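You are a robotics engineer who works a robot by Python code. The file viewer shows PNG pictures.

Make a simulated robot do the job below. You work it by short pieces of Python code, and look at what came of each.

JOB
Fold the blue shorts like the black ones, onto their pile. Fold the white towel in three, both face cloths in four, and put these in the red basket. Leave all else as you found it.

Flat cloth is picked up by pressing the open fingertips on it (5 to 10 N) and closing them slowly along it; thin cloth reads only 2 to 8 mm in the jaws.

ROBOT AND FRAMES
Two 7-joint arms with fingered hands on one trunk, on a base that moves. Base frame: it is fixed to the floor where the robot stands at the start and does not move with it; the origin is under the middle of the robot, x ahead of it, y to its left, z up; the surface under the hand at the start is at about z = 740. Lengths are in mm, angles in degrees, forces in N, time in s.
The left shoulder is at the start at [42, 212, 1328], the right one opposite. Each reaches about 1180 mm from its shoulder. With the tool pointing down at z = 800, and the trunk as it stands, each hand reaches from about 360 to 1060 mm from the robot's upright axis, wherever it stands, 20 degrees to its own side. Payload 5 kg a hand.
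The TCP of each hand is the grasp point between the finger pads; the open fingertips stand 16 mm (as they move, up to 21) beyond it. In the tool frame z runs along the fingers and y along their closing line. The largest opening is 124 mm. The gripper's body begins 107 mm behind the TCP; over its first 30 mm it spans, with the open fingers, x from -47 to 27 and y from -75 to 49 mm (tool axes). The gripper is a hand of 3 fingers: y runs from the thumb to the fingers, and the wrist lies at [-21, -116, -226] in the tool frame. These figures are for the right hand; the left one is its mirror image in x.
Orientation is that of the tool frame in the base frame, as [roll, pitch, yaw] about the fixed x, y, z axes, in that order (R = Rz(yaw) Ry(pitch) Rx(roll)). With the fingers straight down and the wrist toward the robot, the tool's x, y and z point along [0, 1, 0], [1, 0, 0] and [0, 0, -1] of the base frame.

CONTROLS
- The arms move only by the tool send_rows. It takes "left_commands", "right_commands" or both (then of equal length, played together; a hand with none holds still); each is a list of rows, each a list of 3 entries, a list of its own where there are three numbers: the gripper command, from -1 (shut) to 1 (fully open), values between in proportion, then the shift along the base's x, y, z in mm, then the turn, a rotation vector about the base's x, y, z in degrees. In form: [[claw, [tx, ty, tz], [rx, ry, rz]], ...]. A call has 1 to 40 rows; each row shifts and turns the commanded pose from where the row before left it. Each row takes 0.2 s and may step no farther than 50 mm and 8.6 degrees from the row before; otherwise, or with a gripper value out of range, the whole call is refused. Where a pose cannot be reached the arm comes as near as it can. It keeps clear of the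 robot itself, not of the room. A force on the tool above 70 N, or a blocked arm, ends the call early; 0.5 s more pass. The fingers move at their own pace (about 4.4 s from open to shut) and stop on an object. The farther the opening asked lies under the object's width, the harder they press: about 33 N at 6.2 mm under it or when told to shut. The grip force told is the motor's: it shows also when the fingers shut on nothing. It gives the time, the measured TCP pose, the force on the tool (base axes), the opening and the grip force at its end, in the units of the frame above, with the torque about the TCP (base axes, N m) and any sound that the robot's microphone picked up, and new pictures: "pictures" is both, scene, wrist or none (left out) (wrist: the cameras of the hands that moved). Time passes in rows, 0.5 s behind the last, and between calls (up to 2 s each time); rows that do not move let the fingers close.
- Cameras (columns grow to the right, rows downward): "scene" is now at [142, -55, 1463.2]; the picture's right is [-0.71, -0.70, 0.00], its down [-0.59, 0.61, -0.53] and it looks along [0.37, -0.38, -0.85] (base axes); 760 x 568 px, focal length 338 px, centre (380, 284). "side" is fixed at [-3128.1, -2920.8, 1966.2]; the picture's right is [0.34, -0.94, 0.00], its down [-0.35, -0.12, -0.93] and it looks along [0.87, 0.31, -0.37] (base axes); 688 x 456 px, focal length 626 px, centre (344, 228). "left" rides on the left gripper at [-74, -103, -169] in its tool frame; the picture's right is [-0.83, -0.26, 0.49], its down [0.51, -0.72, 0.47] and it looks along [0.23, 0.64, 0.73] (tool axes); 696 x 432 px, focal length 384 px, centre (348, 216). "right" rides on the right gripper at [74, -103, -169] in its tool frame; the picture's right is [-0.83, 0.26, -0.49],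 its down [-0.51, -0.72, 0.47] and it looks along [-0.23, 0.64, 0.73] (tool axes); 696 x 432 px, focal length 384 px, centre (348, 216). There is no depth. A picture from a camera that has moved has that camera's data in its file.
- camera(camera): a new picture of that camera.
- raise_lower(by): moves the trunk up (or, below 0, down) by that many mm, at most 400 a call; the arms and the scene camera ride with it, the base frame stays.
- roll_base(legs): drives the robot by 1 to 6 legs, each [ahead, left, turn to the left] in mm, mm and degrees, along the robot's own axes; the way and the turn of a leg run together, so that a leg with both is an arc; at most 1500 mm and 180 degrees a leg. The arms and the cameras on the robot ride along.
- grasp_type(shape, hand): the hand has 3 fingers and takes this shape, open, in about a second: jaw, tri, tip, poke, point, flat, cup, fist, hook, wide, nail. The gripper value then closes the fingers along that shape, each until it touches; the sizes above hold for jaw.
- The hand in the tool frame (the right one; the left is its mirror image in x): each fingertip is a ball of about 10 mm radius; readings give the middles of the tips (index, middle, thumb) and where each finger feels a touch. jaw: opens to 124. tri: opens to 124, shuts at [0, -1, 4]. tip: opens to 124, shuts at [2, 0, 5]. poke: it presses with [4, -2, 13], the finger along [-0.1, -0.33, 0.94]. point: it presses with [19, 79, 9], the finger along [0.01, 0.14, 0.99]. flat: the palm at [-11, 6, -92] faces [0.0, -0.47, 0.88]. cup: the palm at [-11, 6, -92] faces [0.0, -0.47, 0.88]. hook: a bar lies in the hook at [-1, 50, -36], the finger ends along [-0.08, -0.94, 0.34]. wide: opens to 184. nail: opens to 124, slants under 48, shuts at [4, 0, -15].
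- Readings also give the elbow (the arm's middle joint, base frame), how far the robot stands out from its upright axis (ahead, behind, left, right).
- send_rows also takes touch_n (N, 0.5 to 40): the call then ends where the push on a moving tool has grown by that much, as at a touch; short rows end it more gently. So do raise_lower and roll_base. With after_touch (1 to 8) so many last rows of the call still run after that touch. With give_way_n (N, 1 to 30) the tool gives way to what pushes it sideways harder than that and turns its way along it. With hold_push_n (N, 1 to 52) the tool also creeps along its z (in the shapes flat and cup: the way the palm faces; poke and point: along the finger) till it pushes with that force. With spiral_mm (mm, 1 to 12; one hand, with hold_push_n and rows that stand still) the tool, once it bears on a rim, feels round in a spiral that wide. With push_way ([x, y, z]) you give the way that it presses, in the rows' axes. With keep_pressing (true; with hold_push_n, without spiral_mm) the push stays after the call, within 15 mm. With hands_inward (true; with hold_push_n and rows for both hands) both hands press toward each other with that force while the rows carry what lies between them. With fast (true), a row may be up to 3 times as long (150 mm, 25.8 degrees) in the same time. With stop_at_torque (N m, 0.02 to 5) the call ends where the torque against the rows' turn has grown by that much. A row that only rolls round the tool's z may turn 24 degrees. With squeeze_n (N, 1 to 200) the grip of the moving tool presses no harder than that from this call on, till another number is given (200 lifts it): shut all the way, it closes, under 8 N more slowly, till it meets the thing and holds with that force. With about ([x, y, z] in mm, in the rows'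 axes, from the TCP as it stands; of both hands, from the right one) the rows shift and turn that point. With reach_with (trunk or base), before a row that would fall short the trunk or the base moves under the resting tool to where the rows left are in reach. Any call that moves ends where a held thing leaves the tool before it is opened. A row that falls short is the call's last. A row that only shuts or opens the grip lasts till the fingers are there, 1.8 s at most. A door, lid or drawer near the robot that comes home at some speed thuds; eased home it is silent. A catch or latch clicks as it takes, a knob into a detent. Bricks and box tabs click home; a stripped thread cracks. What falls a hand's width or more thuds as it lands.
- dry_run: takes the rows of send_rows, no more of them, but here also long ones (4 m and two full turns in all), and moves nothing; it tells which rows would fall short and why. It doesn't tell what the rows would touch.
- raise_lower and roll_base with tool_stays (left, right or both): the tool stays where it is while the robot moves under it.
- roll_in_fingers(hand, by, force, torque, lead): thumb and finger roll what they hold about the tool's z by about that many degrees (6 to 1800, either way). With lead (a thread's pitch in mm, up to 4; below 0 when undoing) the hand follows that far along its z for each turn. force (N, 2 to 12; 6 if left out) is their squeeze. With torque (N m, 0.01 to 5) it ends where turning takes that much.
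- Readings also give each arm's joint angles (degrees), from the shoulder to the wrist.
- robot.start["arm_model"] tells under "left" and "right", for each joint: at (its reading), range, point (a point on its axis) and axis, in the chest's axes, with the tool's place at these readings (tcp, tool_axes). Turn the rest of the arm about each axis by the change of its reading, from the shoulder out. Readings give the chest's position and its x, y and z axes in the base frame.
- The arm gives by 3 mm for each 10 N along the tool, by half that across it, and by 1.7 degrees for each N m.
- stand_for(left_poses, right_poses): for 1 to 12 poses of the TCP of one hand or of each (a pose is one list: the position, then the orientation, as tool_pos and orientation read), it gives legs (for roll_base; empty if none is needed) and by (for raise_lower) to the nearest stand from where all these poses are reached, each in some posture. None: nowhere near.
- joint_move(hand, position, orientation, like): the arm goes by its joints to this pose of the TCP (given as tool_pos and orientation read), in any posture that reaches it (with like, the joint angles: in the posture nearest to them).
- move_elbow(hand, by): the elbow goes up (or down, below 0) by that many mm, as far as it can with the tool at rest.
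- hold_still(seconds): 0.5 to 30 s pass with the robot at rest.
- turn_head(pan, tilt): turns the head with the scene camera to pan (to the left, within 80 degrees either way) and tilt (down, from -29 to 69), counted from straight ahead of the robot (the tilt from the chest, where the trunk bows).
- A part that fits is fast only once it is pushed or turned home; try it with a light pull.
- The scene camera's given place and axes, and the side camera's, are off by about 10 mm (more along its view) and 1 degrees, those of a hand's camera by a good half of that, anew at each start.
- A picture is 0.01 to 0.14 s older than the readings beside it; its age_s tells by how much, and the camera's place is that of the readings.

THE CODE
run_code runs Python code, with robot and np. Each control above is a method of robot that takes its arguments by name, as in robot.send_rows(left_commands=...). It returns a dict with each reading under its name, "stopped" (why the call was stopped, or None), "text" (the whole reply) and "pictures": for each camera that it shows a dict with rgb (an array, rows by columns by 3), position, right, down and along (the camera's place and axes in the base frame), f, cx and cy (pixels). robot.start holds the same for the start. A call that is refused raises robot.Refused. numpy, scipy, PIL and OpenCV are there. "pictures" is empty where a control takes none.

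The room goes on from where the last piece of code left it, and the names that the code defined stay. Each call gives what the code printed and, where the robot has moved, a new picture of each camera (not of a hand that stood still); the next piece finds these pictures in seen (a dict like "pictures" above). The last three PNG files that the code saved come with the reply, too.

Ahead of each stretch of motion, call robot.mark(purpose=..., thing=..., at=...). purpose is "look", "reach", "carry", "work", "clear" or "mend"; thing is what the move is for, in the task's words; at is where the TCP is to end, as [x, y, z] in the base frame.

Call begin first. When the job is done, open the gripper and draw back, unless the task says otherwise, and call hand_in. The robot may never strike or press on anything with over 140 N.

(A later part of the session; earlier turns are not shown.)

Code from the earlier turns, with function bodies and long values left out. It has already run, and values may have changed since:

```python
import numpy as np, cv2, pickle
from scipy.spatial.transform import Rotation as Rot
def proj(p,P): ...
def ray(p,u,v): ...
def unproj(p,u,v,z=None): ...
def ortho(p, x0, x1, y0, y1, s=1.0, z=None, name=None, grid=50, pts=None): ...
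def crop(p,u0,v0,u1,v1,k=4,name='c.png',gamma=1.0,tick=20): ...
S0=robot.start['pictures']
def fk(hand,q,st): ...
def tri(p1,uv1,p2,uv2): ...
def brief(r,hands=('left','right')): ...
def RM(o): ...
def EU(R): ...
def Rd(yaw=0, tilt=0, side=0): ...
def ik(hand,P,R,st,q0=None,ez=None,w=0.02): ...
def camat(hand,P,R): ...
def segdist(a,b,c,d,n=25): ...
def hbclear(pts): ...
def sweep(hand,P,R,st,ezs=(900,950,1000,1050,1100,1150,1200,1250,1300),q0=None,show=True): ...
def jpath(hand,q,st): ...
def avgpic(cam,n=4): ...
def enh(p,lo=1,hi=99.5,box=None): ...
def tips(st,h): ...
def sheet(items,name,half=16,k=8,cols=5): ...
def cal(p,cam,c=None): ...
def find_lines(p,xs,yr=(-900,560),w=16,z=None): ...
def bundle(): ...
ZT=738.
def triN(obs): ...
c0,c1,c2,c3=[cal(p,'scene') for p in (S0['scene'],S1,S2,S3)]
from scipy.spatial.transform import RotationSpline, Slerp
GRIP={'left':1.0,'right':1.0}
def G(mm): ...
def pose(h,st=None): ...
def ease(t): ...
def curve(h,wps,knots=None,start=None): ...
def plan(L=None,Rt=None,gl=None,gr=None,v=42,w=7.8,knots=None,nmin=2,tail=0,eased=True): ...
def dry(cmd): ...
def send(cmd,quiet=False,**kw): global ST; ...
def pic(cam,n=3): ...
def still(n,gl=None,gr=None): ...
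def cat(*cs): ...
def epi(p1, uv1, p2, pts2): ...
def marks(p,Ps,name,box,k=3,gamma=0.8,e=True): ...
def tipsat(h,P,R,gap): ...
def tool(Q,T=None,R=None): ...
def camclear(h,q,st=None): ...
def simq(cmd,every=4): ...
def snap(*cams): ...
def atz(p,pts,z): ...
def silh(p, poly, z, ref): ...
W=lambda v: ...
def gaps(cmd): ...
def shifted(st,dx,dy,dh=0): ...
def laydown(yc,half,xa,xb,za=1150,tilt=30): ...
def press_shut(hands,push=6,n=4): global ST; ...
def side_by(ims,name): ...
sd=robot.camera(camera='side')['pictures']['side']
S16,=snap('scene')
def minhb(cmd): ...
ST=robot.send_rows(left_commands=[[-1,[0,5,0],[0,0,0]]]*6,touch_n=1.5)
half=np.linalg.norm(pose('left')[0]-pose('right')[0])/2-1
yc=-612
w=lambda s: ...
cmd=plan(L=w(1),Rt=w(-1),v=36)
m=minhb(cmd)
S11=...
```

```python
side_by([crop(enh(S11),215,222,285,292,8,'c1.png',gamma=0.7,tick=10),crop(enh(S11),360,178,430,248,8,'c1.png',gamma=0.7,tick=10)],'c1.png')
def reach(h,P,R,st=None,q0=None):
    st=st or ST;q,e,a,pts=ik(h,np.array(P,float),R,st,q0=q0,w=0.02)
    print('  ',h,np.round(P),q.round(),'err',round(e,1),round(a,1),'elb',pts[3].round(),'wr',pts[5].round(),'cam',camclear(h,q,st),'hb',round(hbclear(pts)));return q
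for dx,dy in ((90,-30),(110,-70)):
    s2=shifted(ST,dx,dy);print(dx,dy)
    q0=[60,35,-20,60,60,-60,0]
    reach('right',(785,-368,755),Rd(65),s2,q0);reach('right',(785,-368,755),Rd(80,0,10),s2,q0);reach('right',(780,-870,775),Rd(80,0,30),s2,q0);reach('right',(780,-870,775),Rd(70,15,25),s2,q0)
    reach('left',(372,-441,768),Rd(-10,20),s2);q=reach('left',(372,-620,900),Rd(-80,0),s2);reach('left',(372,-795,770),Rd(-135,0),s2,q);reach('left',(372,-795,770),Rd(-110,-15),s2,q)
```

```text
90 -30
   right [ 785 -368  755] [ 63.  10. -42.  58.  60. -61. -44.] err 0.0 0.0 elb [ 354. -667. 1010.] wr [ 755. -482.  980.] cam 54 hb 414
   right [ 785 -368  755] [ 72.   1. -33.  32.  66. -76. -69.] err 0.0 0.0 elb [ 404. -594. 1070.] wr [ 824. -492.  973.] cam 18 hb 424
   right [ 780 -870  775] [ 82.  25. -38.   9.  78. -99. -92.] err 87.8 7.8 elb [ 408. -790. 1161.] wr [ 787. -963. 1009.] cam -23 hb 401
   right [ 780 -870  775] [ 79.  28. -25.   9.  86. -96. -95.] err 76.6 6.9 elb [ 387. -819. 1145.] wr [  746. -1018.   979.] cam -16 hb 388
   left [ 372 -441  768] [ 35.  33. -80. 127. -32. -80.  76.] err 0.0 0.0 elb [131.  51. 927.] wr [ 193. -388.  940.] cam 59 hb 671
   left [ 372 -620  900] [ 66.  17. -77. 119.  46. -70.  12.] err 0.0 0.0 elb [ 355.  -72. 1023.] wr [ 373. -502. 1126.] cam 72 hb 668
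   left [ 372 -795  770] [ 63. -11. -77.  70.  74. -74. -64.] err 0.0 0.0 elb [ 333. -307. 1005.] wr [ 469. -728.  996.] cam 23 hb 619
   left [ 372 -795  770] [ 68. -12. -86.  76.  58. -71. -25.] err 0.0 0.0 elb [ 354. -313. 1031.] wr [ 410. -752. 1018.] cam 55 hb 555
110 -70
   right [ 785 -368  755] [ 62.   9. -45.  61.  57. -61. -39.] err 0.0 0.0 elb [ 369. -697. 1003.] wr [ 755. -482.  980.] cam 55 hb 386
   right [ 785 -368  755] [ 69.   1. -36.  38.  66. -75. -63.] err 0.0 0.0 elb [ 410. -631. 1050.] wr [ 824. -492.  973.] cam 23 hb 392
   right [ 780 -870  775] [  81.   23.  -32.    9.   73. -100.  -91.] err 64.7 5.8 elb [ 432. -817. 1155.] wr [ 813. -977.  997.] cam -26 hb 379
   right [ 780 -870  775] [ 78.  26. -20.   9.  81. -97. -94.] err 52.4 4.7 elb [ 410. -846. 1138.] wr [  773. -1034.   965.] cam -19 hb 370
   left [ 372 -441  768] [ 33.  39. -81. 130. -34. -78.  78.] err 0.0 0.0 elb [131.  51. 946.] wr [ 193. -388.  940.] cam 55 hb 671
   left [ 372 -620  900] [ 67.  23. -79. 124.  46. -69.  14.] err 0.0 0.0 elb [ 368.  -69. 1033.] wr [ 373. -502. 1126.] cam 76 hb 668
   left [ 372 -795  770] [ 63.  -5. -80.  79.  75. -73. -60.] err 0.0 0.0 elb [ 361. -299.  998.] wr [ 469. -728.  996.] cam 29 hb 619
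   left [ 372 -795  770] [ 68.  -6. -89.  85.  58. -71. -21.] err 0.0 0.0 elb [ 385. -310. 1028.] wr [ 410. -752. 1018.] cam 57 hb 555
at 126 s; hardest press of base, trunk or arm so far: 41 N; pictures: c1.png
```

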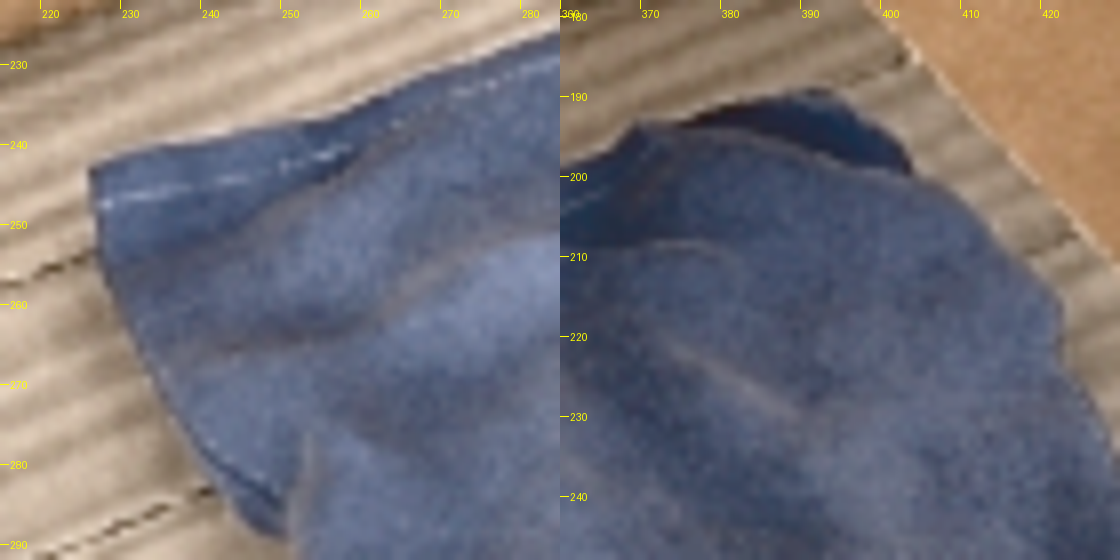

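```python
q0=[60,35,-20,60,60,-60,0]
reach('right',(792,-372,755),Rd(5),None,q0);reach('right',(790,-620,960),Rd(20,5),None,q0);reach('right',(780,-868,775),Rd(20,15),None,q0);reach('right',(780,-868,775),Rd(10,5),None,q0)
q=reach('left',(372,-620,930),Rd(-70,0));reach('left',(372,-785,770),Rd(-120,0),None,q);reach('left',(372,-785,770),Rd(-100,0),None,q);reach('left',(372,-785,770),Rd(-100,0,10),None,q)
for uv,z in [((226,243),745),((226,243),755),((255,237),745),((228,258),745),((393,189),742),((403,199),742)]: print(uv,z,unproj(S11,*uv,z).round())
```

```text
right [ 792 -372  755] [ 65.   5. -41.  51.  15. -55.  27.] err 0.0 0.0 elb [ 278. -588. 1020.] wr [ 679. -403.  980.] cam 99 hb 430
   right [ 790 -620  960] [ 67.  29. -32.  72.  46. -65.  -3.] err 0.0 0.0 elb [ 252. -792. 1073.] wr [ 670. -686. 1174.] cam 57 hb 347
   right [ 780 -868  775] [ 60.  31. -14.  41.  73. -45. -54.] err 0.0 0.0 elb [ 212. -814. 1043.] wr [ 627. -946.  963.] cam 58 hb 322
   right [ 780 -868  775] [ 63.  33. -25.  43.  58. -45. -27.] err 0.0 0.0 elb [ 223. -819. 1061.] wr [ 651. -912.  990.] cam 58 hb 323
   left [ 372 -620  930] [ 67.  12. -70. 109.  45. -74.  14.] err 0.0 0.0 elb [ 279.  -86. 1028.] wr [ 352. -504. 1156.] cam 72 hb 652
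   left [ 372 -785  770] [ 64. -14. -70.  59.  69. -70. -60.] err 0.0 0.0 elb [ 245. -303. 1019.] wr [ 448. -695.  996.] cam 34 hb 616
   left [ 372 -785  770] [ 64.  -9. -75.  69.  61. -60. -33.] err 0.0 0.0 elb [ 250. -263. 1008.] wr [ 413. -675.  996.] cam 57 hb 596
   left [ 372 -785  770] [ 66.  -6. -81.  76.  53. -53. -27.] err 0.0 0.0 elb [ 262. -239. 1014.] wr [ 374. -668.  996.] cam 58 hb 568
(226, 243) 745 [ 828. -354.  745.]
(226, 243) 755 [ 817. -355.  755.]
(255, 237) 745 [ 807. -434.  745.]
(228, 258) 745 [ 769. -343.  745.]
(393, 189) 742 [ 782. -892.  742.]
(403, 199) 742 [ 724. -893.  742.]
at 126 s; hardest press of base, trunk or arm so far: 41 N; pictures: none, as the robot has not moved
```

```python
def sim(cmd,every=100):
    Q={h:np.array(ST[h+'_joint angles']) for h in ('left','right')};PR={h:list(pose(h)) for h in Q}
    n=len(next(iter(cmd.values())));mn=dict(err=0,hb=999,arms=999,cam=999,low=999)
    for i in range(n):
        pts={}
        for h in Q:
            if h+'_commands' in cmd:
                r_=cmd[h+'_commands'][i];PR[h][0]=PR[h][0]+r_[1];PR[h][1]=Rot.from_rotvec(r_[2],degrees=True).as_matrix()@PR[h][1]
                Q[h],e,an,_=ik(h,*PR[h],ST,q0=Q[h],w=0.05);mn['err']=max(mn['err'],round(e,1));mn['cam']=min(mn['cam'],camclear(h,Q[h]))
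            t,Rt,p_=fk(h,Q[h],ST);pts[h]=(p_,t,Rt)
            b=p_[5]+(p_[4]-p_[5])/np.linalg.norm(p_[4]-p_[5])*180
            mn['low']=min(mn['low'],round(min(b[2]-82,p_[5][2]-58,p_[3][2]-60)-ZT))
            if i%every==every-1 or i==n-1:
                if h+'_commands' in cmd: print('  ',h,i,t.round(),Q[h].round(),'elb',p_[3].round())
        mn['hb']=min(mn['hb'],round(hbclear(pts['right'][0])))
        def balls(h):
            p_,t,Rt=pts[h];o=[];ax=p_[3]-p_[5];s=1 if h=='right' else -1
            for f,r_ in ((0,58),(.2,50),(.32,78),(.45,82),(.6,60),(.8,55),(1,62)):o.append((p_[5]+ax*f,r_))
            for f in (.3,.6):o.append((p_[3]+(p_[1]-p_[3])*f,60))
            for v,r_ in (((0,0,0),22),((0,0,-45),45),((-8*s,-10,-100),45),((-15*s,-55,-150),40),((74*s,-103,-169),18)):o.append((t+Rt@np.array(v),r_))
            return o
        mn['arms']=min(mn['arms'],round(min(np.linalg.norm(a-b)-ra-rb for a,ra in balls('left') for b,rb in balls('right'))))
    print('  rows',n,mn);return mn['err']<3 and mn['hb']>135 and mn['arms']>5 and mn['low']>15
robot.mark(purpose='reach',thing='blue shorts',at=[795,-378,790])
P,R=pose('right')
cmd=cat(still(1,gr=G(38)),plan(Rt=[(P+[-22,-10,18],R),((450,-730,870),Rd(8,10)),((720,-450,850),Rd(5,0)),((790,-380,795),Rd(5,0))],gr=G(38),v=40))
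if sim(cmd):
    send(cmd)
    S17,A17=snap('scene','right')
    crop(enh(A17),150,100,450,400,2,'c1.png',gamma=0.7)
```

```text
right 27 [ 790. -380.  795.] [ 60.  -2. -22.  57.   4. -62.  16.] elb [ 256. -548.  996.]
  rows 28 {'err': 0, 'hb': 162, 'arms': 41, 'cam': 59, 'low': 101}
t 133.0 stopped: None | base [-134.4, -365.7, -0.1] chest [-110.5, -361.5, 1332.7]
  right pos [790.0, -380.2, 795.2] ori [-179.8, 0.1, 95.2] F [-0.5, 0.2, 0.4] gap 40.0 gf 0.2 elb [274.1, -594.2, 1016.0] q [63.9, 4.9, -36.3, 56.9, 14.0, -60.6, 24.5]
  > right joints allow a turn about the tool's z of: [70.0, -60.0]
  > hardest press of base, trunk or arm so far: 41 N
  > stops so far: 1
at 133 s; hardest press of base, trunk or arm so far: 41 N; pictures: scene, right, side, c1.png
```

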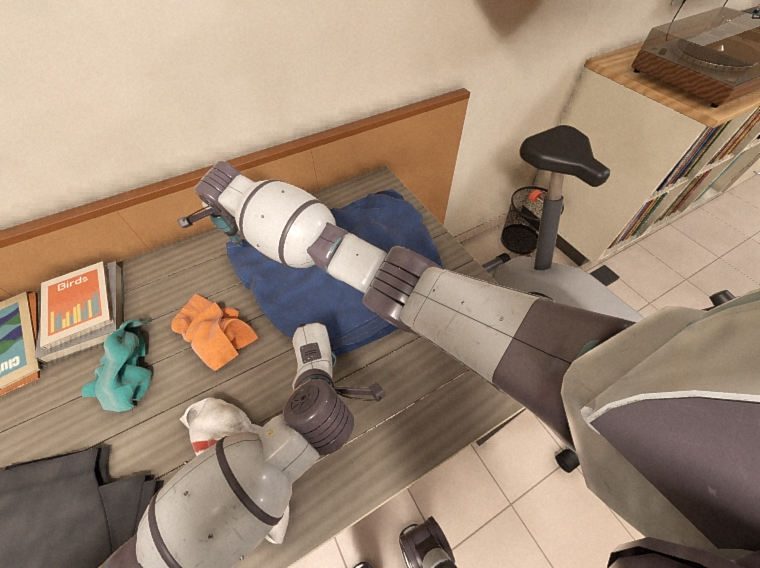

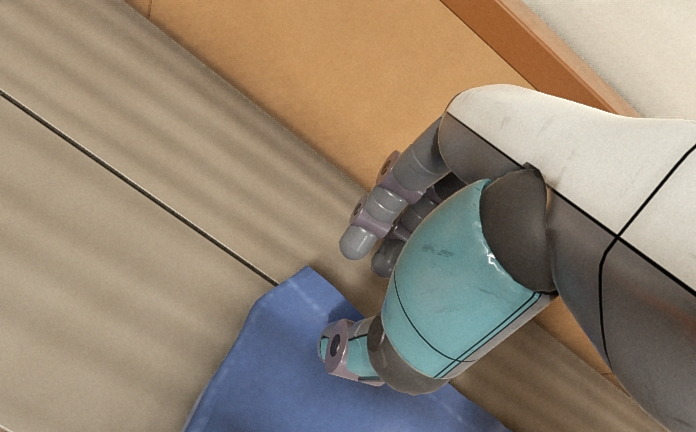

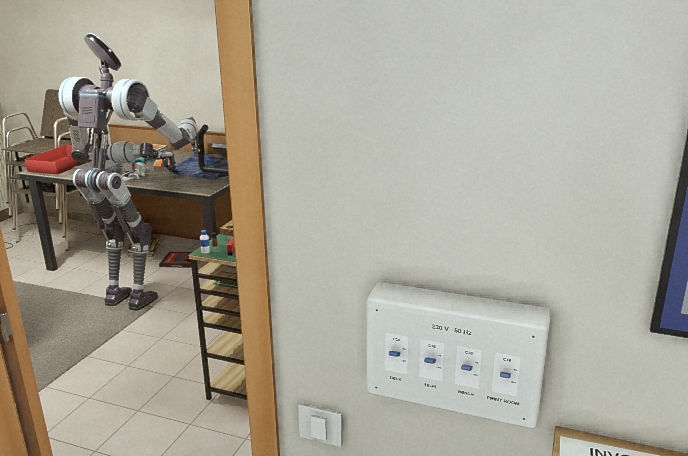

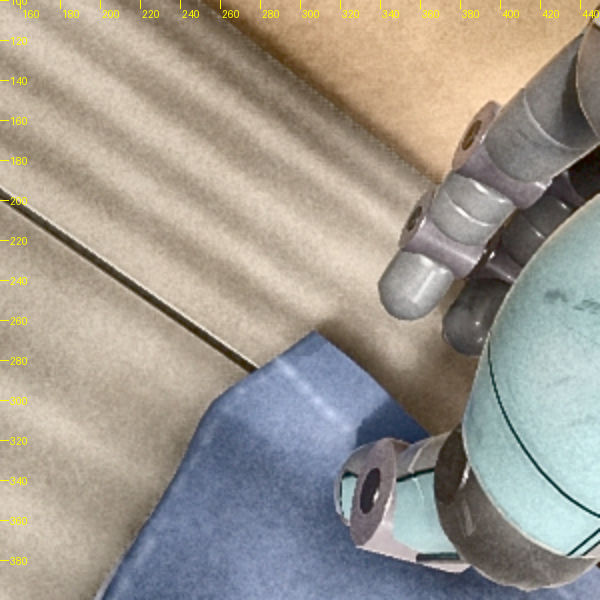

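```python
Q=triN([(S11,(226,243)),(A17,(308,266))]);print(Q)
zc=Q[0][2];print(unproj(A17,365,317,zc-2).round(),unproj(A17,257,300,745).round())
c=Q[0];T=np.array([c[0]-17,c[1]-22,761]);print(T)
robot.mark(purpose='reach',thing='blue shorts',at=T.round().tolist())
send(plan(Rt=[(T+[0,0,18],Rd(0,0)),(T,Rd(0,0))],v=14))
A18,=snap('right')
press_shut(['right'])
A19,=snap('right')
side_by([crop(enh(p),200,180,480,420,2,'c1.png',gamma=0.7) for p in (A18,A19)],'c1.png')
```

```text
(array([ 801.6, -355.4,  768.2]), [[-0.2, 0.3], [1.4, -0.1]])
[ 795. -401.  766.] [ 776. -342.  745.]
[ 784.6 -377.4  761. ]
t 134.3 stopped: None | base [-134.4, -365.7, -0.1] chest [-110.5, -361.5, 1332.7]
  right pos [785.0, -377.3, 761.5] ori [-179.7, 0.0, 90.0] F [-0.3, 0.3, 0.4] gap 40.0 gf 0.0 elb [266.0, -579.9, 1007.9] q [62.5, 3.2, -36.2, 54.1, 8.8, -59.0, 31.0]
  > right joints allow a turn about the tool's z of: [60.0, -60.0]
  > hardest press of base, trunk or arm so far: 41 N
  > stops so far: 1
t 138.7 stopped: None | base [-134.4, -365.7, -0.0] chest [-111.2, -361.3, 1332.4]
  right pos [784.3, -375.8, 755.0] ori [-179.6, -0.1, 90.1] F [-1.6, 0.7, 6.3] gap 0.0 gf 33.1 elb [267.0, -576.9, 1007.9] q [62.6, 2.9, -36.2, 53.0, 8.7, -58.2, 30.9]
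  > right joints allow a turn about the tool's z of: [60.0, -60.0]
  > hardest press of base, trunk or arm so far: 41 N
  > stops so far: 1
  > right_touch [None, None, [1.9, -18.4, 15.5]]
  tips [[9.9, 1.6, 5.2], [-17.4, 1.6, 3.5], [-1.0, -14.1, 4.3]]
at 139 s; hardest press of base, trunk or arm so far: 41 N; pictures: scene, right, side, c1.png
```

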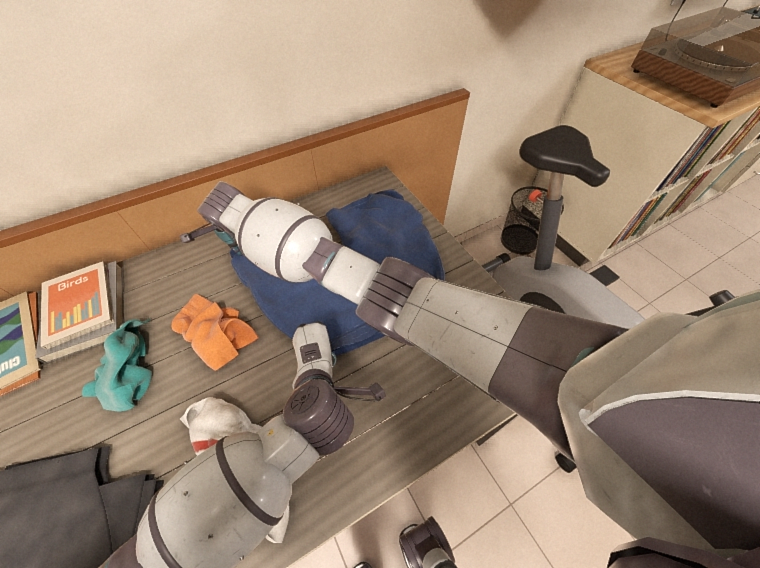

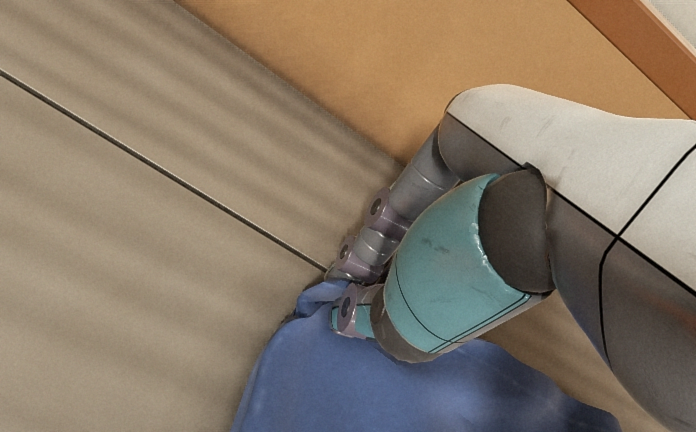

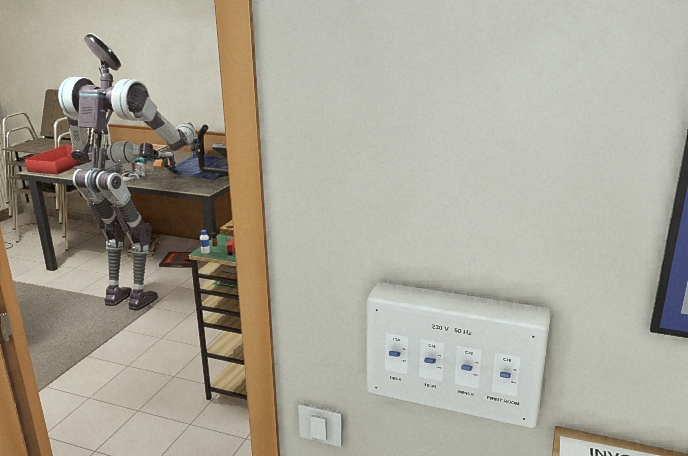

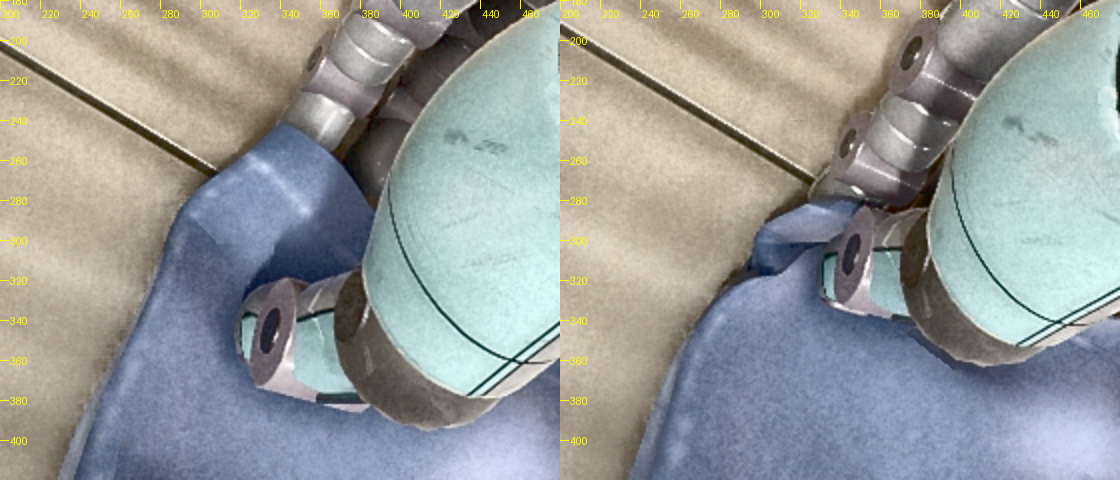

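```python
def arc(P0,P1,h,R0_,R1_,n=8):
    P0=np.array(P0,float);P1=np.array(P1,float);sl=Slerp([0,1],Rot.from_matrix([R0_,R1_]));o=[]
    for i in range(1,n+1):
        a=np.pi*i/n;s=(1-np.cos(a))/2
        s=0.75*s+0.25*i/n
        o.append((P0+(P1-P0)*s+[0,0,h*np.sin(a)],sl(i/n).as_matrix()))
    return o
robot.mark(purpose='work',thing='blue shorts',at=[780,-868,775])
Pl,Rl=pose('left');Pr,Rr=pose('right')
cmd=plan(L=arc(Pl,(374,-786,772),125,Rl,Rd(-108,0)),Rt=arc(Pr,(778,-868,775),185,Rr,Rd(20,10)),knots=np.linspace(0,1,9),v=36,tail=1)
print(gaps(cmd))
if sim(cmd,8):
    send(cmd)
    S20,A20,L20=snap('scene','right','left')
    ortho(S20,300,880,-940,-520,1.6,z=752,name='o.png')
```

```text
[416. 416. 415. 415. 415. 414. 413. 413. 412. 412. 411. 411. 411. 411.
 411. 411. 411. 411. 411. 412. 412. 412. 412. 412. 412. 412. 412. 412.]
   left 7 [ 374. -493.  852.] [ 55.  28. -78. 124.  -2. -71.  55.] elb [178.  45. 981.]
   right 7 [ 783. -450.  880.] [ 63.  12. -33.  71.  18. -69.  22.] elb [ 264. -657. 1016.]
   left 15 [ 374. -673.  887.] [ 74.  11. -85. 105.  38. -56.  23.] elb [ 307.  -95. 1066.]
   right 15 [ 780. -707.  940.] [ 62.  31. -22.  72.  42. -64.  -3.] elb [ 221. -806. 1048.]
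   left 23 [ 374. -782.  785.] [ 75.  -8. -89.  69.  78. -51. -35.] elb [ 305. -251. 1076.]
   right 23 [ 778. -863.  795.] [ 62.  31. -15.  43.  64. -49. -45.] elb [ 219. -814. 1052.]
   left 27 [ 374. -786.  772.] [ 75. -10. -89.  65.  81. -52. -41.] elb [ 299. -266. 1073.]
   right 27 [ 778. -868.  775.] [ 62.  30. -14.  39.  66. -48. -50.] elb [ 226. -807. 1055.]
  rows 28 {'err': 0, 'hb': 311, 'arms': 53, 'cam': 57, 'low': 105}
t 144.8 stopped: None | base [-134.4, -365.7, -0.1] chest [-110.2, -361.1, 1332.0]
  left pos [374.6, -786.2, 772.2] ori [179.9, 0.4, -17.6] F [0.3, -0.2, 0.9] gap 0.0 gf 32.9 elb [306.0, -266.9, 1083.0] q [76.4, -9.7, -91.1, 64.8, 83.6, -50.6, -40.3]
  right pos [778.4, -869.3, 772.1] ori [170.0, 0.0, 109.7] F [-0.9, 0.7, 0.7] gap 0.0 gf 33.4 elb [226.9, -807.0, 1053.9] q [62.6, 30.3, -14.4, 38.4, 66.3, -47.8, -50.4]
  > left joints allow a turn about the tool's z of: [40.0, -90.0]
  > right joints allow a turn about the tool's z of: [50.0, -10.0]
  > hardest press of base, trunk or arm so far: 41 N
  > stops so far: 1
at 145 s; hardest press of base, trunk or arm so far: 41 N; pictures: scene, right, left, side, o.png
```

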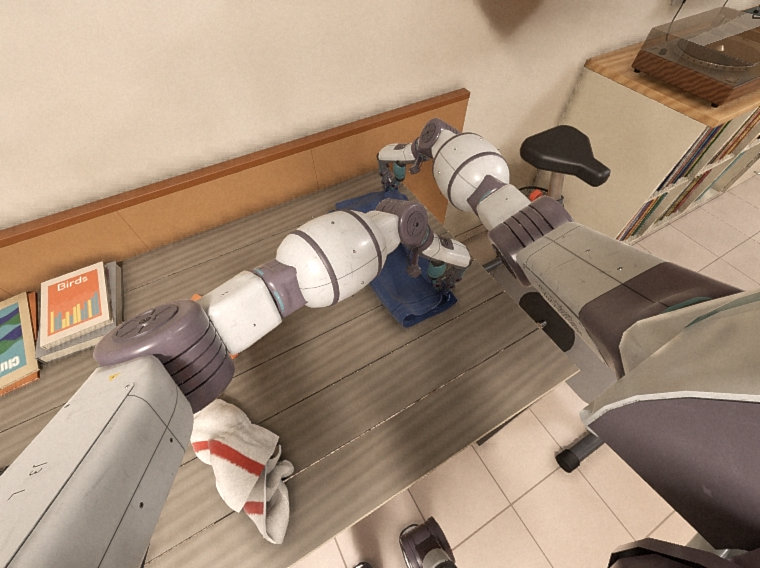

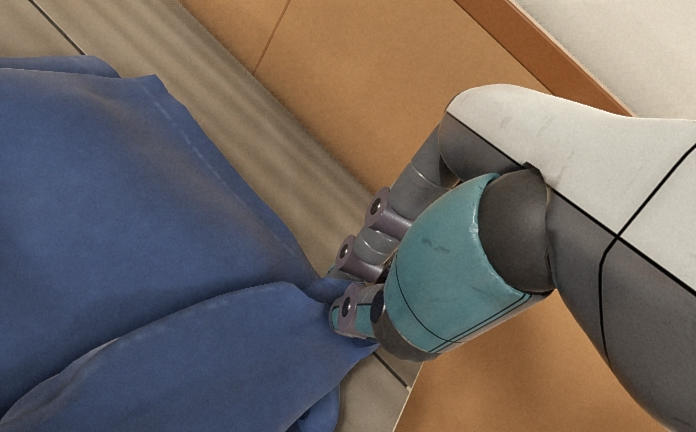

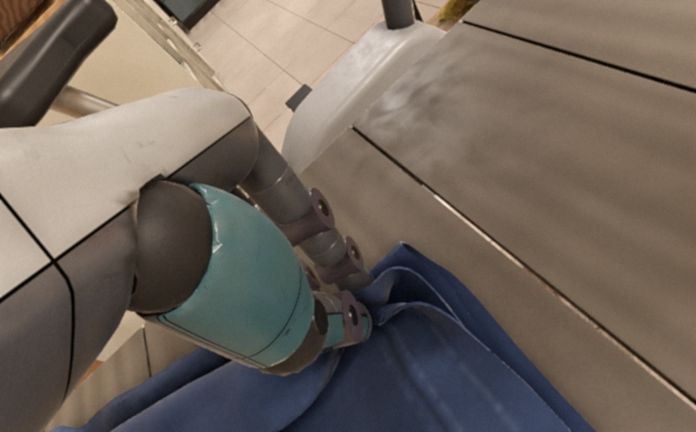

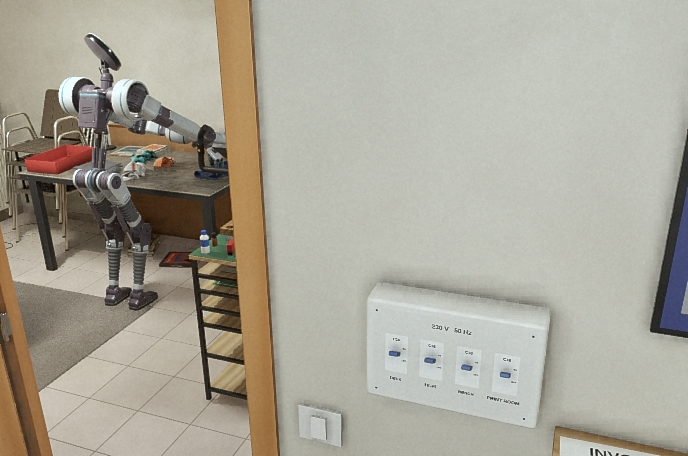

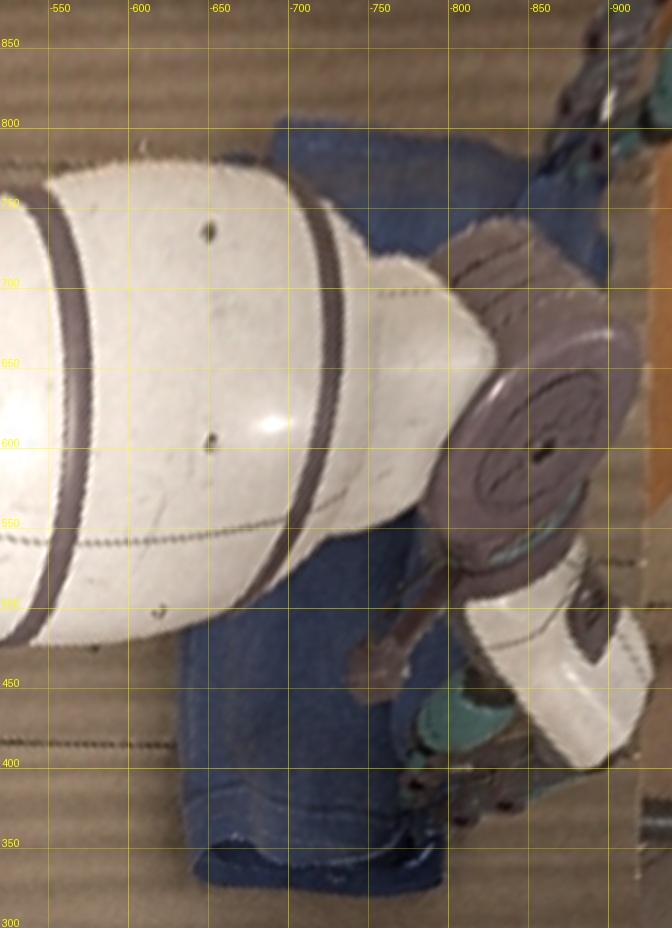

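```python
robot.mark(purpose='clear',thing='blue shorts',at=[320,-600,850])
Pl,Rl=pose('left');Pr,Rr=pose('right')
cmd=cat(still(1,gl=G(36),gr=G(40)),
  plan(L=[(Pl+[-4,-16,6],Rl),(Pl+[-10,-10,60],Rd(-100,0)),((330,-680,865),Rd(-60,0)),((305,-615,840),Rd(-22,0))],
       Rt=[(Pr+[4,-14,8],Rr),(Pr+[-25,0,60],Rd(18,8)),((520,-840,865),Rd(15,0)),((315,-800,840),Rd(18,0))],knots=[0,.14,.3,.62,1],v=42))
if sim(cmd,8):
    send(cmd)
    S21,A21,L21=snap('scene','right','left')
    ortho(S21,300,880,-940,-520,1.6,z=752,name='o.png')
```

```text
left 7 [ 370. -802.  780.] [ 77. -11. -91.  64.  83. -50. -38.] elb [ 305. -279. 1088.]
   right 7 [ 782. -883.  782.] [ 64.  31. -14.  36.  67. -49. -52.] elb [ 234. -810. 1066.]
   left 15 [ 340. -715.  861.] [ 77.   4. -89.  98.  44. -59.  25.] elb [ 321. -156. 1080.]
   right 15 [ 595. -849.  861.] [ 36.  47.  -9.  89.  56. -62. -11.] elb [  41. -922. 1025.]
   left 23 [ 311. -627.  854.] [ 66.   9. -86. 114.  17. -86.  63.] elb [ 268. -110. 1009.]
   right 23 [ 369. -813.  854.] [ -4.  52.  14. 120.  55. -60.  -2.] elb [-168. -957. 1049.]
   left 29 [ 305. -615.  840.] [ 63.   8. -87. 114.  11. -93.  72.] elb [ 249. -118.  988.]
   right 29 [ 315. -800.  840.] [-14.  49.  19. 125.  54. -58.  -4.] elb [-223. -943. 1050.]
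  rows 30 {'err': 0, 'hb': 32, 'arms': 34, 'cam': 57, 'low': 174}
at 145 s; hardest press of base, trunk or arm so far: 41 N; pictures: none, as the robot has not moved
```

```python
cmd=cat(still(1,gl=G(36),gr=G(40)),
  plan(L=[(Pl+[-4,-16,6],Rl),(Pl+[-15,5,85],Rd(-85,0))],
       Rt=[(Pr+[4,-14,8],Rr),(Pr+[-70,0,90],Rd(18,6))],knots=[0,.3,1],v=30))
ok=sim(cmd)
if ok:
    send(cmd)
    robot.mark(purpose='reach',thing='blue shorts',at=[305,-625,835])
    ST=robot.roll_base(legs=[[0,125,0]]);brief(ST)
    cmd=plan(L=[((300,-612,835),Rd(-22,0))],Rt=[((480,-790,865),Rd(15,0)),((305,-800,835),Rd(15,0))],v=42)
    if sim(cmd,4):
        send(cmd)
    S21,A21,L21=snap('scene','right','left')
    ortho(S21,300,880,-940,-520,1.6,z=752,name='o.png')
```

```text
left 10 [ 360. -781.  857.] [ 81.  -4. -91.  84.  60. -52.   5.] elb [ 331. -223. 1108.]
   right 10 [ 708. -869.  862.] [ 52.  40. -14.  68.  59. -58. -26.] elb [ 145. -876. 1039.]
  rows 11 {'err': 0, 'hb': 253, 'arms': 43, 'cam': 57, 'low': 174}
t 148.3 stopped: None | base [-134.4, -365.7, -0.0] chest [-109.7, -361.3, 1331.9]
  right pos [708.6, -869.5, 861.5] ori [173.9, 0.2, 108.3] F [-0.3, 0.6, -0.2] gap 0.0 gf 13.5 elb [144.0, -881.0, 1041.8] q [52.2, 41.1, -15.8, 67.7, 60.3, -57.7, -26.0]
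  left pos [359.6, -781.9, 856.6] ori [179.9, 0.0, 4.6] F [0.1, 0.2, -0.5] gap 0.0 gf 33.2 elb [335.0, -224.0, 1116.9] q [81.7, -4.5, -91.9, 83.8, 60.9, -50.5, 5.3]
  > left joints allow a turn about the tool's z of: [80.0, -70.0]
  > right joints allow a turn about the tool's z of: [40.0, -60.0]
  > hardest press of base, trunk or arm so far: 41 N
  > stops so far: 1
t 150.8 stopped: None | base [-132.4, -235.4, -0.1] chest [-109.6, -238.6, 1331.8]
  left pos [359.6, -658.3, 856.3] ori [-179.9, -0.1, 5.1] F [0.3, -0.3, -0.6] gap 0.0 gf 33.1 elb [335.0, -101.0, 1117.1] q [81.8, -4.5, -91.9, 84.0, 60.4, -50.8, 6.1]
  right pos [708.7, -746.6, 861.5] ori [173.9, 0.1, 108.3] F [-0.2, 0.1, 0.1] gap 0.0 gf 0.0 elb [143.9, -756.9, 1042.1] q [52.2, 41.0, -15.8, 67.6, 60.4, -57.7, -26.1]
  > hardest press of base, trunk or arm so far: 41 N
  > stops so far: 1
   left 3 [ 347. -648.  852.] [ 78.  -3. -91.  90.  45. -57.  27.] elb [ 324.  -89. 1092.]
   right 3 [ 622. -768.  864.] [ 40.  48. -11.  81.  62. -59. -19.] elb [  63. -804. 1040.]
   left 7 [ 324. -631.  844.] [ 72.  -3. -90.  97.  25. -73.  54.] elb [ 295.  -90. 1046.]
   right 7 [ 469. -791.  865.] [ 12.  58.   5. 101.  65. -58. -11.] elb [ -80. -858. 1072.]
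   left 11 [ 303. -615.  836.] [ 66.  -5. -90.  99.  14. -89.  73.] elb [ 263. -109. 1011.]
   right 11 [ 327. -800.  841.] [-15.  51.  28. 113.  66. -57. -16.] elb [-222. -831. 1064.]
   left 13 [ 300. -612.  835.] [ 65.  -6. -90.  99.  12. -92.  75.] elb [ 258. -113. 1007.]
   right 13 [ 305. -800.  835.] [-18.  49.  30. 114.  66. -57. -18.] elb [-244. -822. 1063.]
  rows 14 {'err': 0, 'hb': 136, 'arms': 49, 'cam': 57, 'low': 209}
t 154.1 stopped: None | base [-132.3, -235.4, -0.0] chest [-109.7, -238.2, 1331.9]
  left pos [299.8, -612.2, 835.6] ori [-179.8, 0.2, 67.9] F [0.9, -0.6, -0.6] gap 0.0 gf 32.9 elb [262.2, -112.1, 1011.1] q [66.0, -5.9, -90.2, 98.8, 13.1, -91.2, 75.8]
  right pos [304.5, -799.3, 834.8] ori [179.9, 0.3, 104.8] F [-0.2, 0.3, 0.1] gap 0.4 gf 3.4 elb [-245.1, -835.1, 1083.9] q [-20.8, 51.5, 30.0, 114.4, 66.6, -53.3, -16.0]
  > left joints allow a turn about the tool's z of: [170.0, -40.0]
  > right joints allow a turn about the tool's z of: [70.0, -180.0]
  > hardest press of base, trunk or arm so far: 41 N
  > stops so far: 1
at 154 s; hardest press of base, trunk or arm so far: 41 N; pictures: scene, right, left, side, o.png
```

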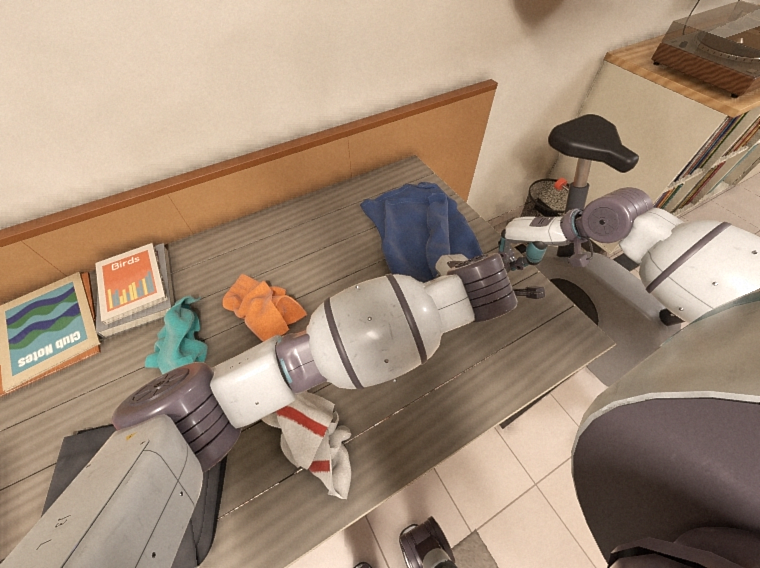

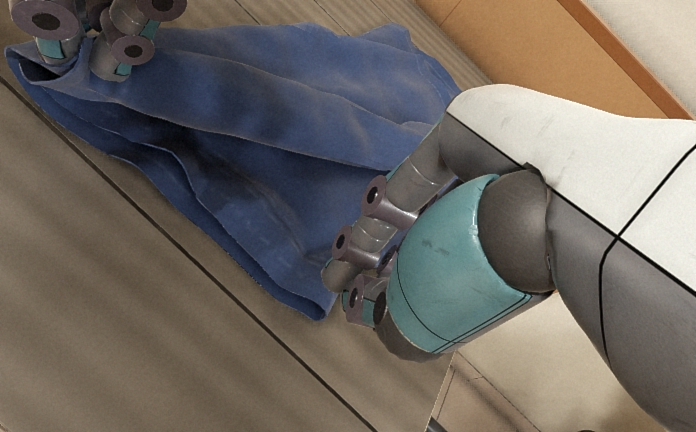

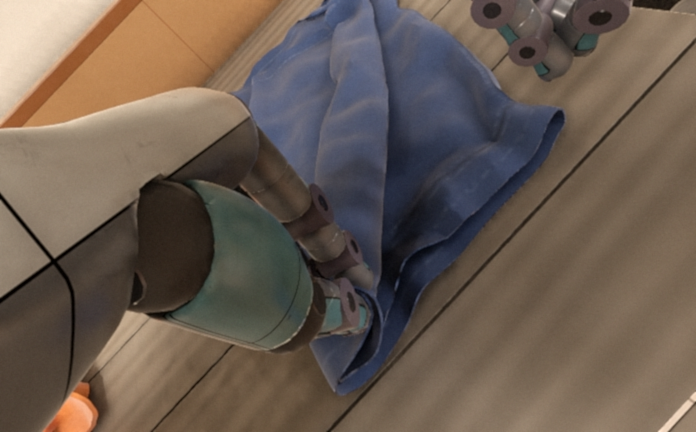

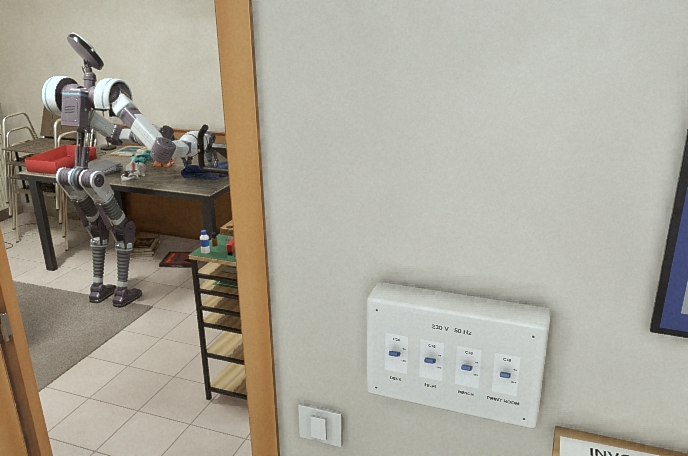

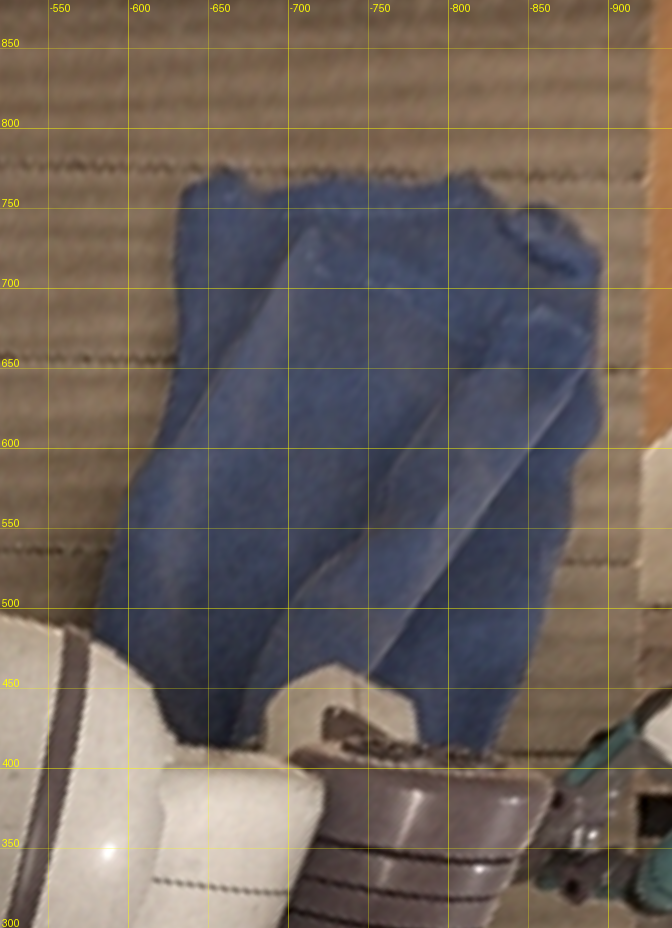

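```python
_plan=plan
def plan(L=None,Rt=None,gl=None,gr=None,**kw):
    c=_plan(L,Rt,gl,gr,**kw)
    for k,g in (('left_commands',gl),('right_commands',gr)):
        if k in c and g is None: c[k]=[[None,r_[1],r_[2]] for r_ in c[k]]
    return c
def resolve(cmd):
    out={}
    for k,rows in cmd.items():
        g=GRIP[k.split('_')[0]];o=[]
        for r_ in rows:
            g=g if r_[0] is None else r_[0];o.append([g,r_[1],r_[2]])
        out[k]=o
    return out
def cat(*cs):
    out={};keys=sorted(set(k for c in cs for k in c))
    for c in cs:
        n=len(next(iter(c.values())))
        for k in keys: out.setdefault(k,[]).extend(c.get(k,[[None,[0,0,0],[0,0,0]]]*n))
    return out
_send=send;_dry=dry
def send(cmd,**kw): return _send(resolve(cmd),**kw)
def dry(cmd): return _dry(resolve(cmd))
print(GRIP)
print('bottom corner',triN([(A21,(321,319)),(L21,(562,110))]))
print('fold corner',triN([(A21,(6,48)),(L21,(338,394))]))
for uv in [(400,184),(420,184),(432,186),(361,202),(438,197)]: print(uv,unproj(S21,*uv,752).round())
crop(enh(S21),350,170,500,290,7,'c1.png',gamma=0.7,tick=10)
```

```text
{'left': -1.0, 'right': -1.0}
bottom corner (array([ 314.5, -806.1,  767.1]), [[0.6, -0.7], [0.7, 0.4]])
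fold corner (array([ 289.6, -564.7,  789.8]), [[-4.9, 3.0], [-3.4, -4.0]])
(400, 184) [ 781. -795.  752.]
(420, 184) [ 747. -851.  752.]
(432, 186) [ 718. -878.  752.]
(361, 202) [ 771. -644.  752.]
(438, 197) [ 665. -863.  752.]
at 154 s; hardest press of base, trunk or arm so far: 41 N; pictures: c1.png
```

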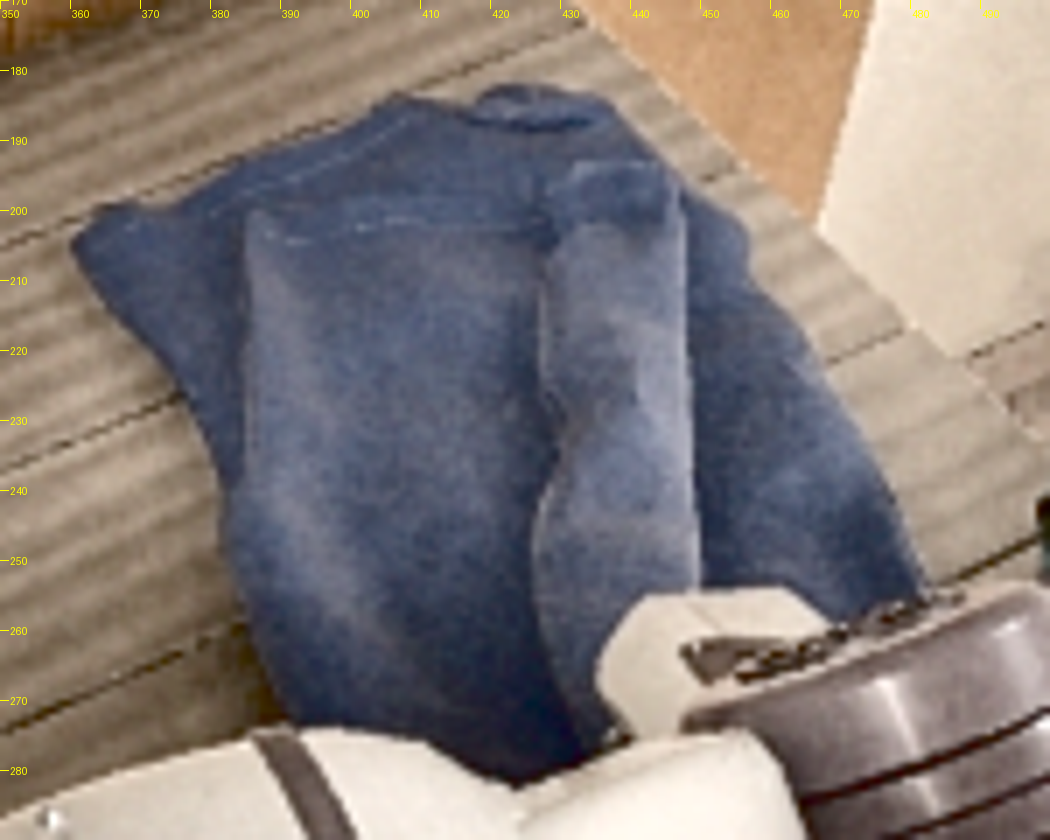

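```python
robot.mark(purpose='mend',thing='blue shorts',at=[330,-788,776])
ST=robot.move_elbow(hand='right',by=-135);brief(ST,['right'])
Pl,Rl=pose('left')
cmd=plan(L=[((318,-700,850),Rd(-70,0)),((330,-775,815),Rd(-112,0)),((331,-787,778),Rd(-118,0))],Rt=[((300,-870,870),Rd(15,0)),((298,-895,880),Rd(15,0)),((298,-900,880),Rd(15,0))],knots=[0,.45,.8,1],gr=G(40),v=34)
sim(cmd,5);dry(cmd)
```

```text
t 155.7 stopped: None | base [-132.4, -235.4, -0.1] chest [-110.0, -238.4, 1332.1]
  right pos [305.1, -800.0, 835.2] ori [179.9, 0.2, 104.9] F [-0.2, 0.2, 0.0] gap 2.2 gf 27.7 elb [-214.1, -727.0, 954.0] q [-4.7, 32.9, 35.2, 114.3, 58.4, -74.3, -28.0]
  > hardest press of base, trunk or arm so far: 41 N
  > stops so far: 1
   left 4 [ 306. -641.  846.] [ 70.  -6. -90.  97.  20. -80.  63.] elb [ 282. -114. 1036.]
   right 4 [ 303. -829.  850.] [ -5.  35.  38. 112.  61. -76. -30.] elb [-210. -742.  964.]
   left 9 [ 319. -704.  850.] [ 77. -10. -92.  85.  44. -57.  27.] elb [ 309. -144. 1087.]
   right 9 [ 300. -872.  871.] [ -4.  38.  41. 108.  65. -77. -33.] elb [-203. -762.  979.]
   left 14 [ 329. -770.  817.] [ 77. -22. -90.  55.  83. -53. -40.] elb [ 278. -244. 1108.]
   right 14 [ 298. -894.  880.] [ -4.  39.  43. 106.  67. -78. -34.] elb [-198. -772.  986.]
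   left 19 [ 323. -762.  784.] [ 74. -22. -90.  52.  86. -53. -52.] elb [ 267. -244. 1091.]
   right 19 [ 298. -900.  880.] [ -4.  40.  43. 105.  67. -78. -35.] elb [-197. -773.  988.]
   left 20 [ 323. -761.  783.] [ 74. -22. -90.  52.  86. -53. -52.] elb [ 266. -244. 1090.]
   right 20 [ 298. -900.  880.] [ -4.  40.  43. 105.  67. -78. -35.] elb [-197. -774.  988.]
  rows 21 {'err': np.float64(27.4), 'hb': 155, 'arms': 48, 'cam': 47, 'low': 157}
21 rows: left hand would fall short: row 16, 17, 18, 19 (row 16: joint 2 at its end (1 is at the shoulder); short by 8.0 mm and 2.0 degrees; the last pose is in reach with the trunk moved by -200.0 mm; with reach_with the robot looks for a place from which the rows are in reach)
at 156 s; hardest press of base, trunk or arm so far: 41 N; pictures: scene, side
```

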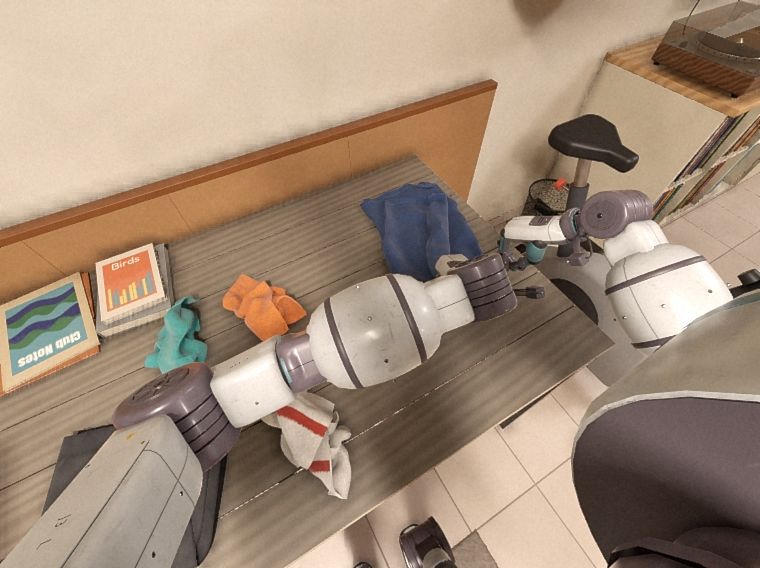

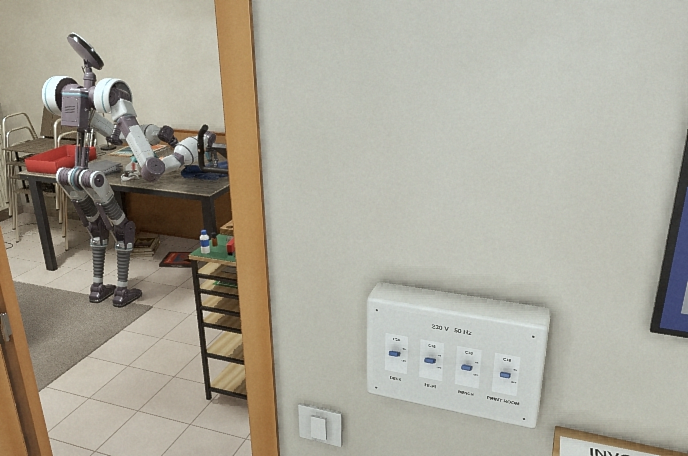

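```python
ST=robot.roll_base(legs=[[0,-65,0]]);brief(ST)
Pl,Rl=pose('left')
cmd=plan(L=[((322,-745,835),Rd(-80,0)),((331,-787,778),Rd(-118,0))],Rt=[((300,-880,865),Rd(15,0)),((298,-895,880),Rd(15,0))],knots=[0,.55,1],gr=G(40),v=30)
if sim(cmd):
    send(cmd)
    S21,A21,L21=snap('scene','right','left')
```

```text
t 157.5 stopped: None | base [-133.0, -301.4, -0.3] chest [-110.1, -302.6, 1332.1]
  left pos [299.7, -676.9, 835.8] ori [-179.8, 0.1, 67.8] F [0.4, -0.2, -0.5] gap 0.0 gf 32.8 elb [261.1, -178.0, 1012.0] q [66.0, -5.9, -90.2, 98.7, 13.2, -91.2, 75.8]
  right pos [305.2, -864.9, 835.6] ori [179.9, 0.3, 104.9] F [-0.2, 0.5, 0.1] gap 1.5 gf 2.9 elb [-214.1, -793.1, 954.9] q [-4.8, 33.0, 35.2, 114.3, 58.4, -74.3, -28.0]
  > hardest press of base, trunk or arm so far: 41 N
  > stops so far: 1
   left 17 [ 331. -787.  778.] [ 75. -18. -90.  57.  86. -56. -51.] elb [ 280. -277. 1085.]
   right 17 [ 298. -895.  880.] [ -5.  36.  40. 114.  63. -78. -28.] elb [-211. -816.  972.]
  rows 18 {'err': 0, 'hb': 132, 'arms': 39, 'cam': 52, 'low': 157}
at 158 s; hardest press of base, trunk or arm so far: 41 N; pictures: scene, right, left, side
```

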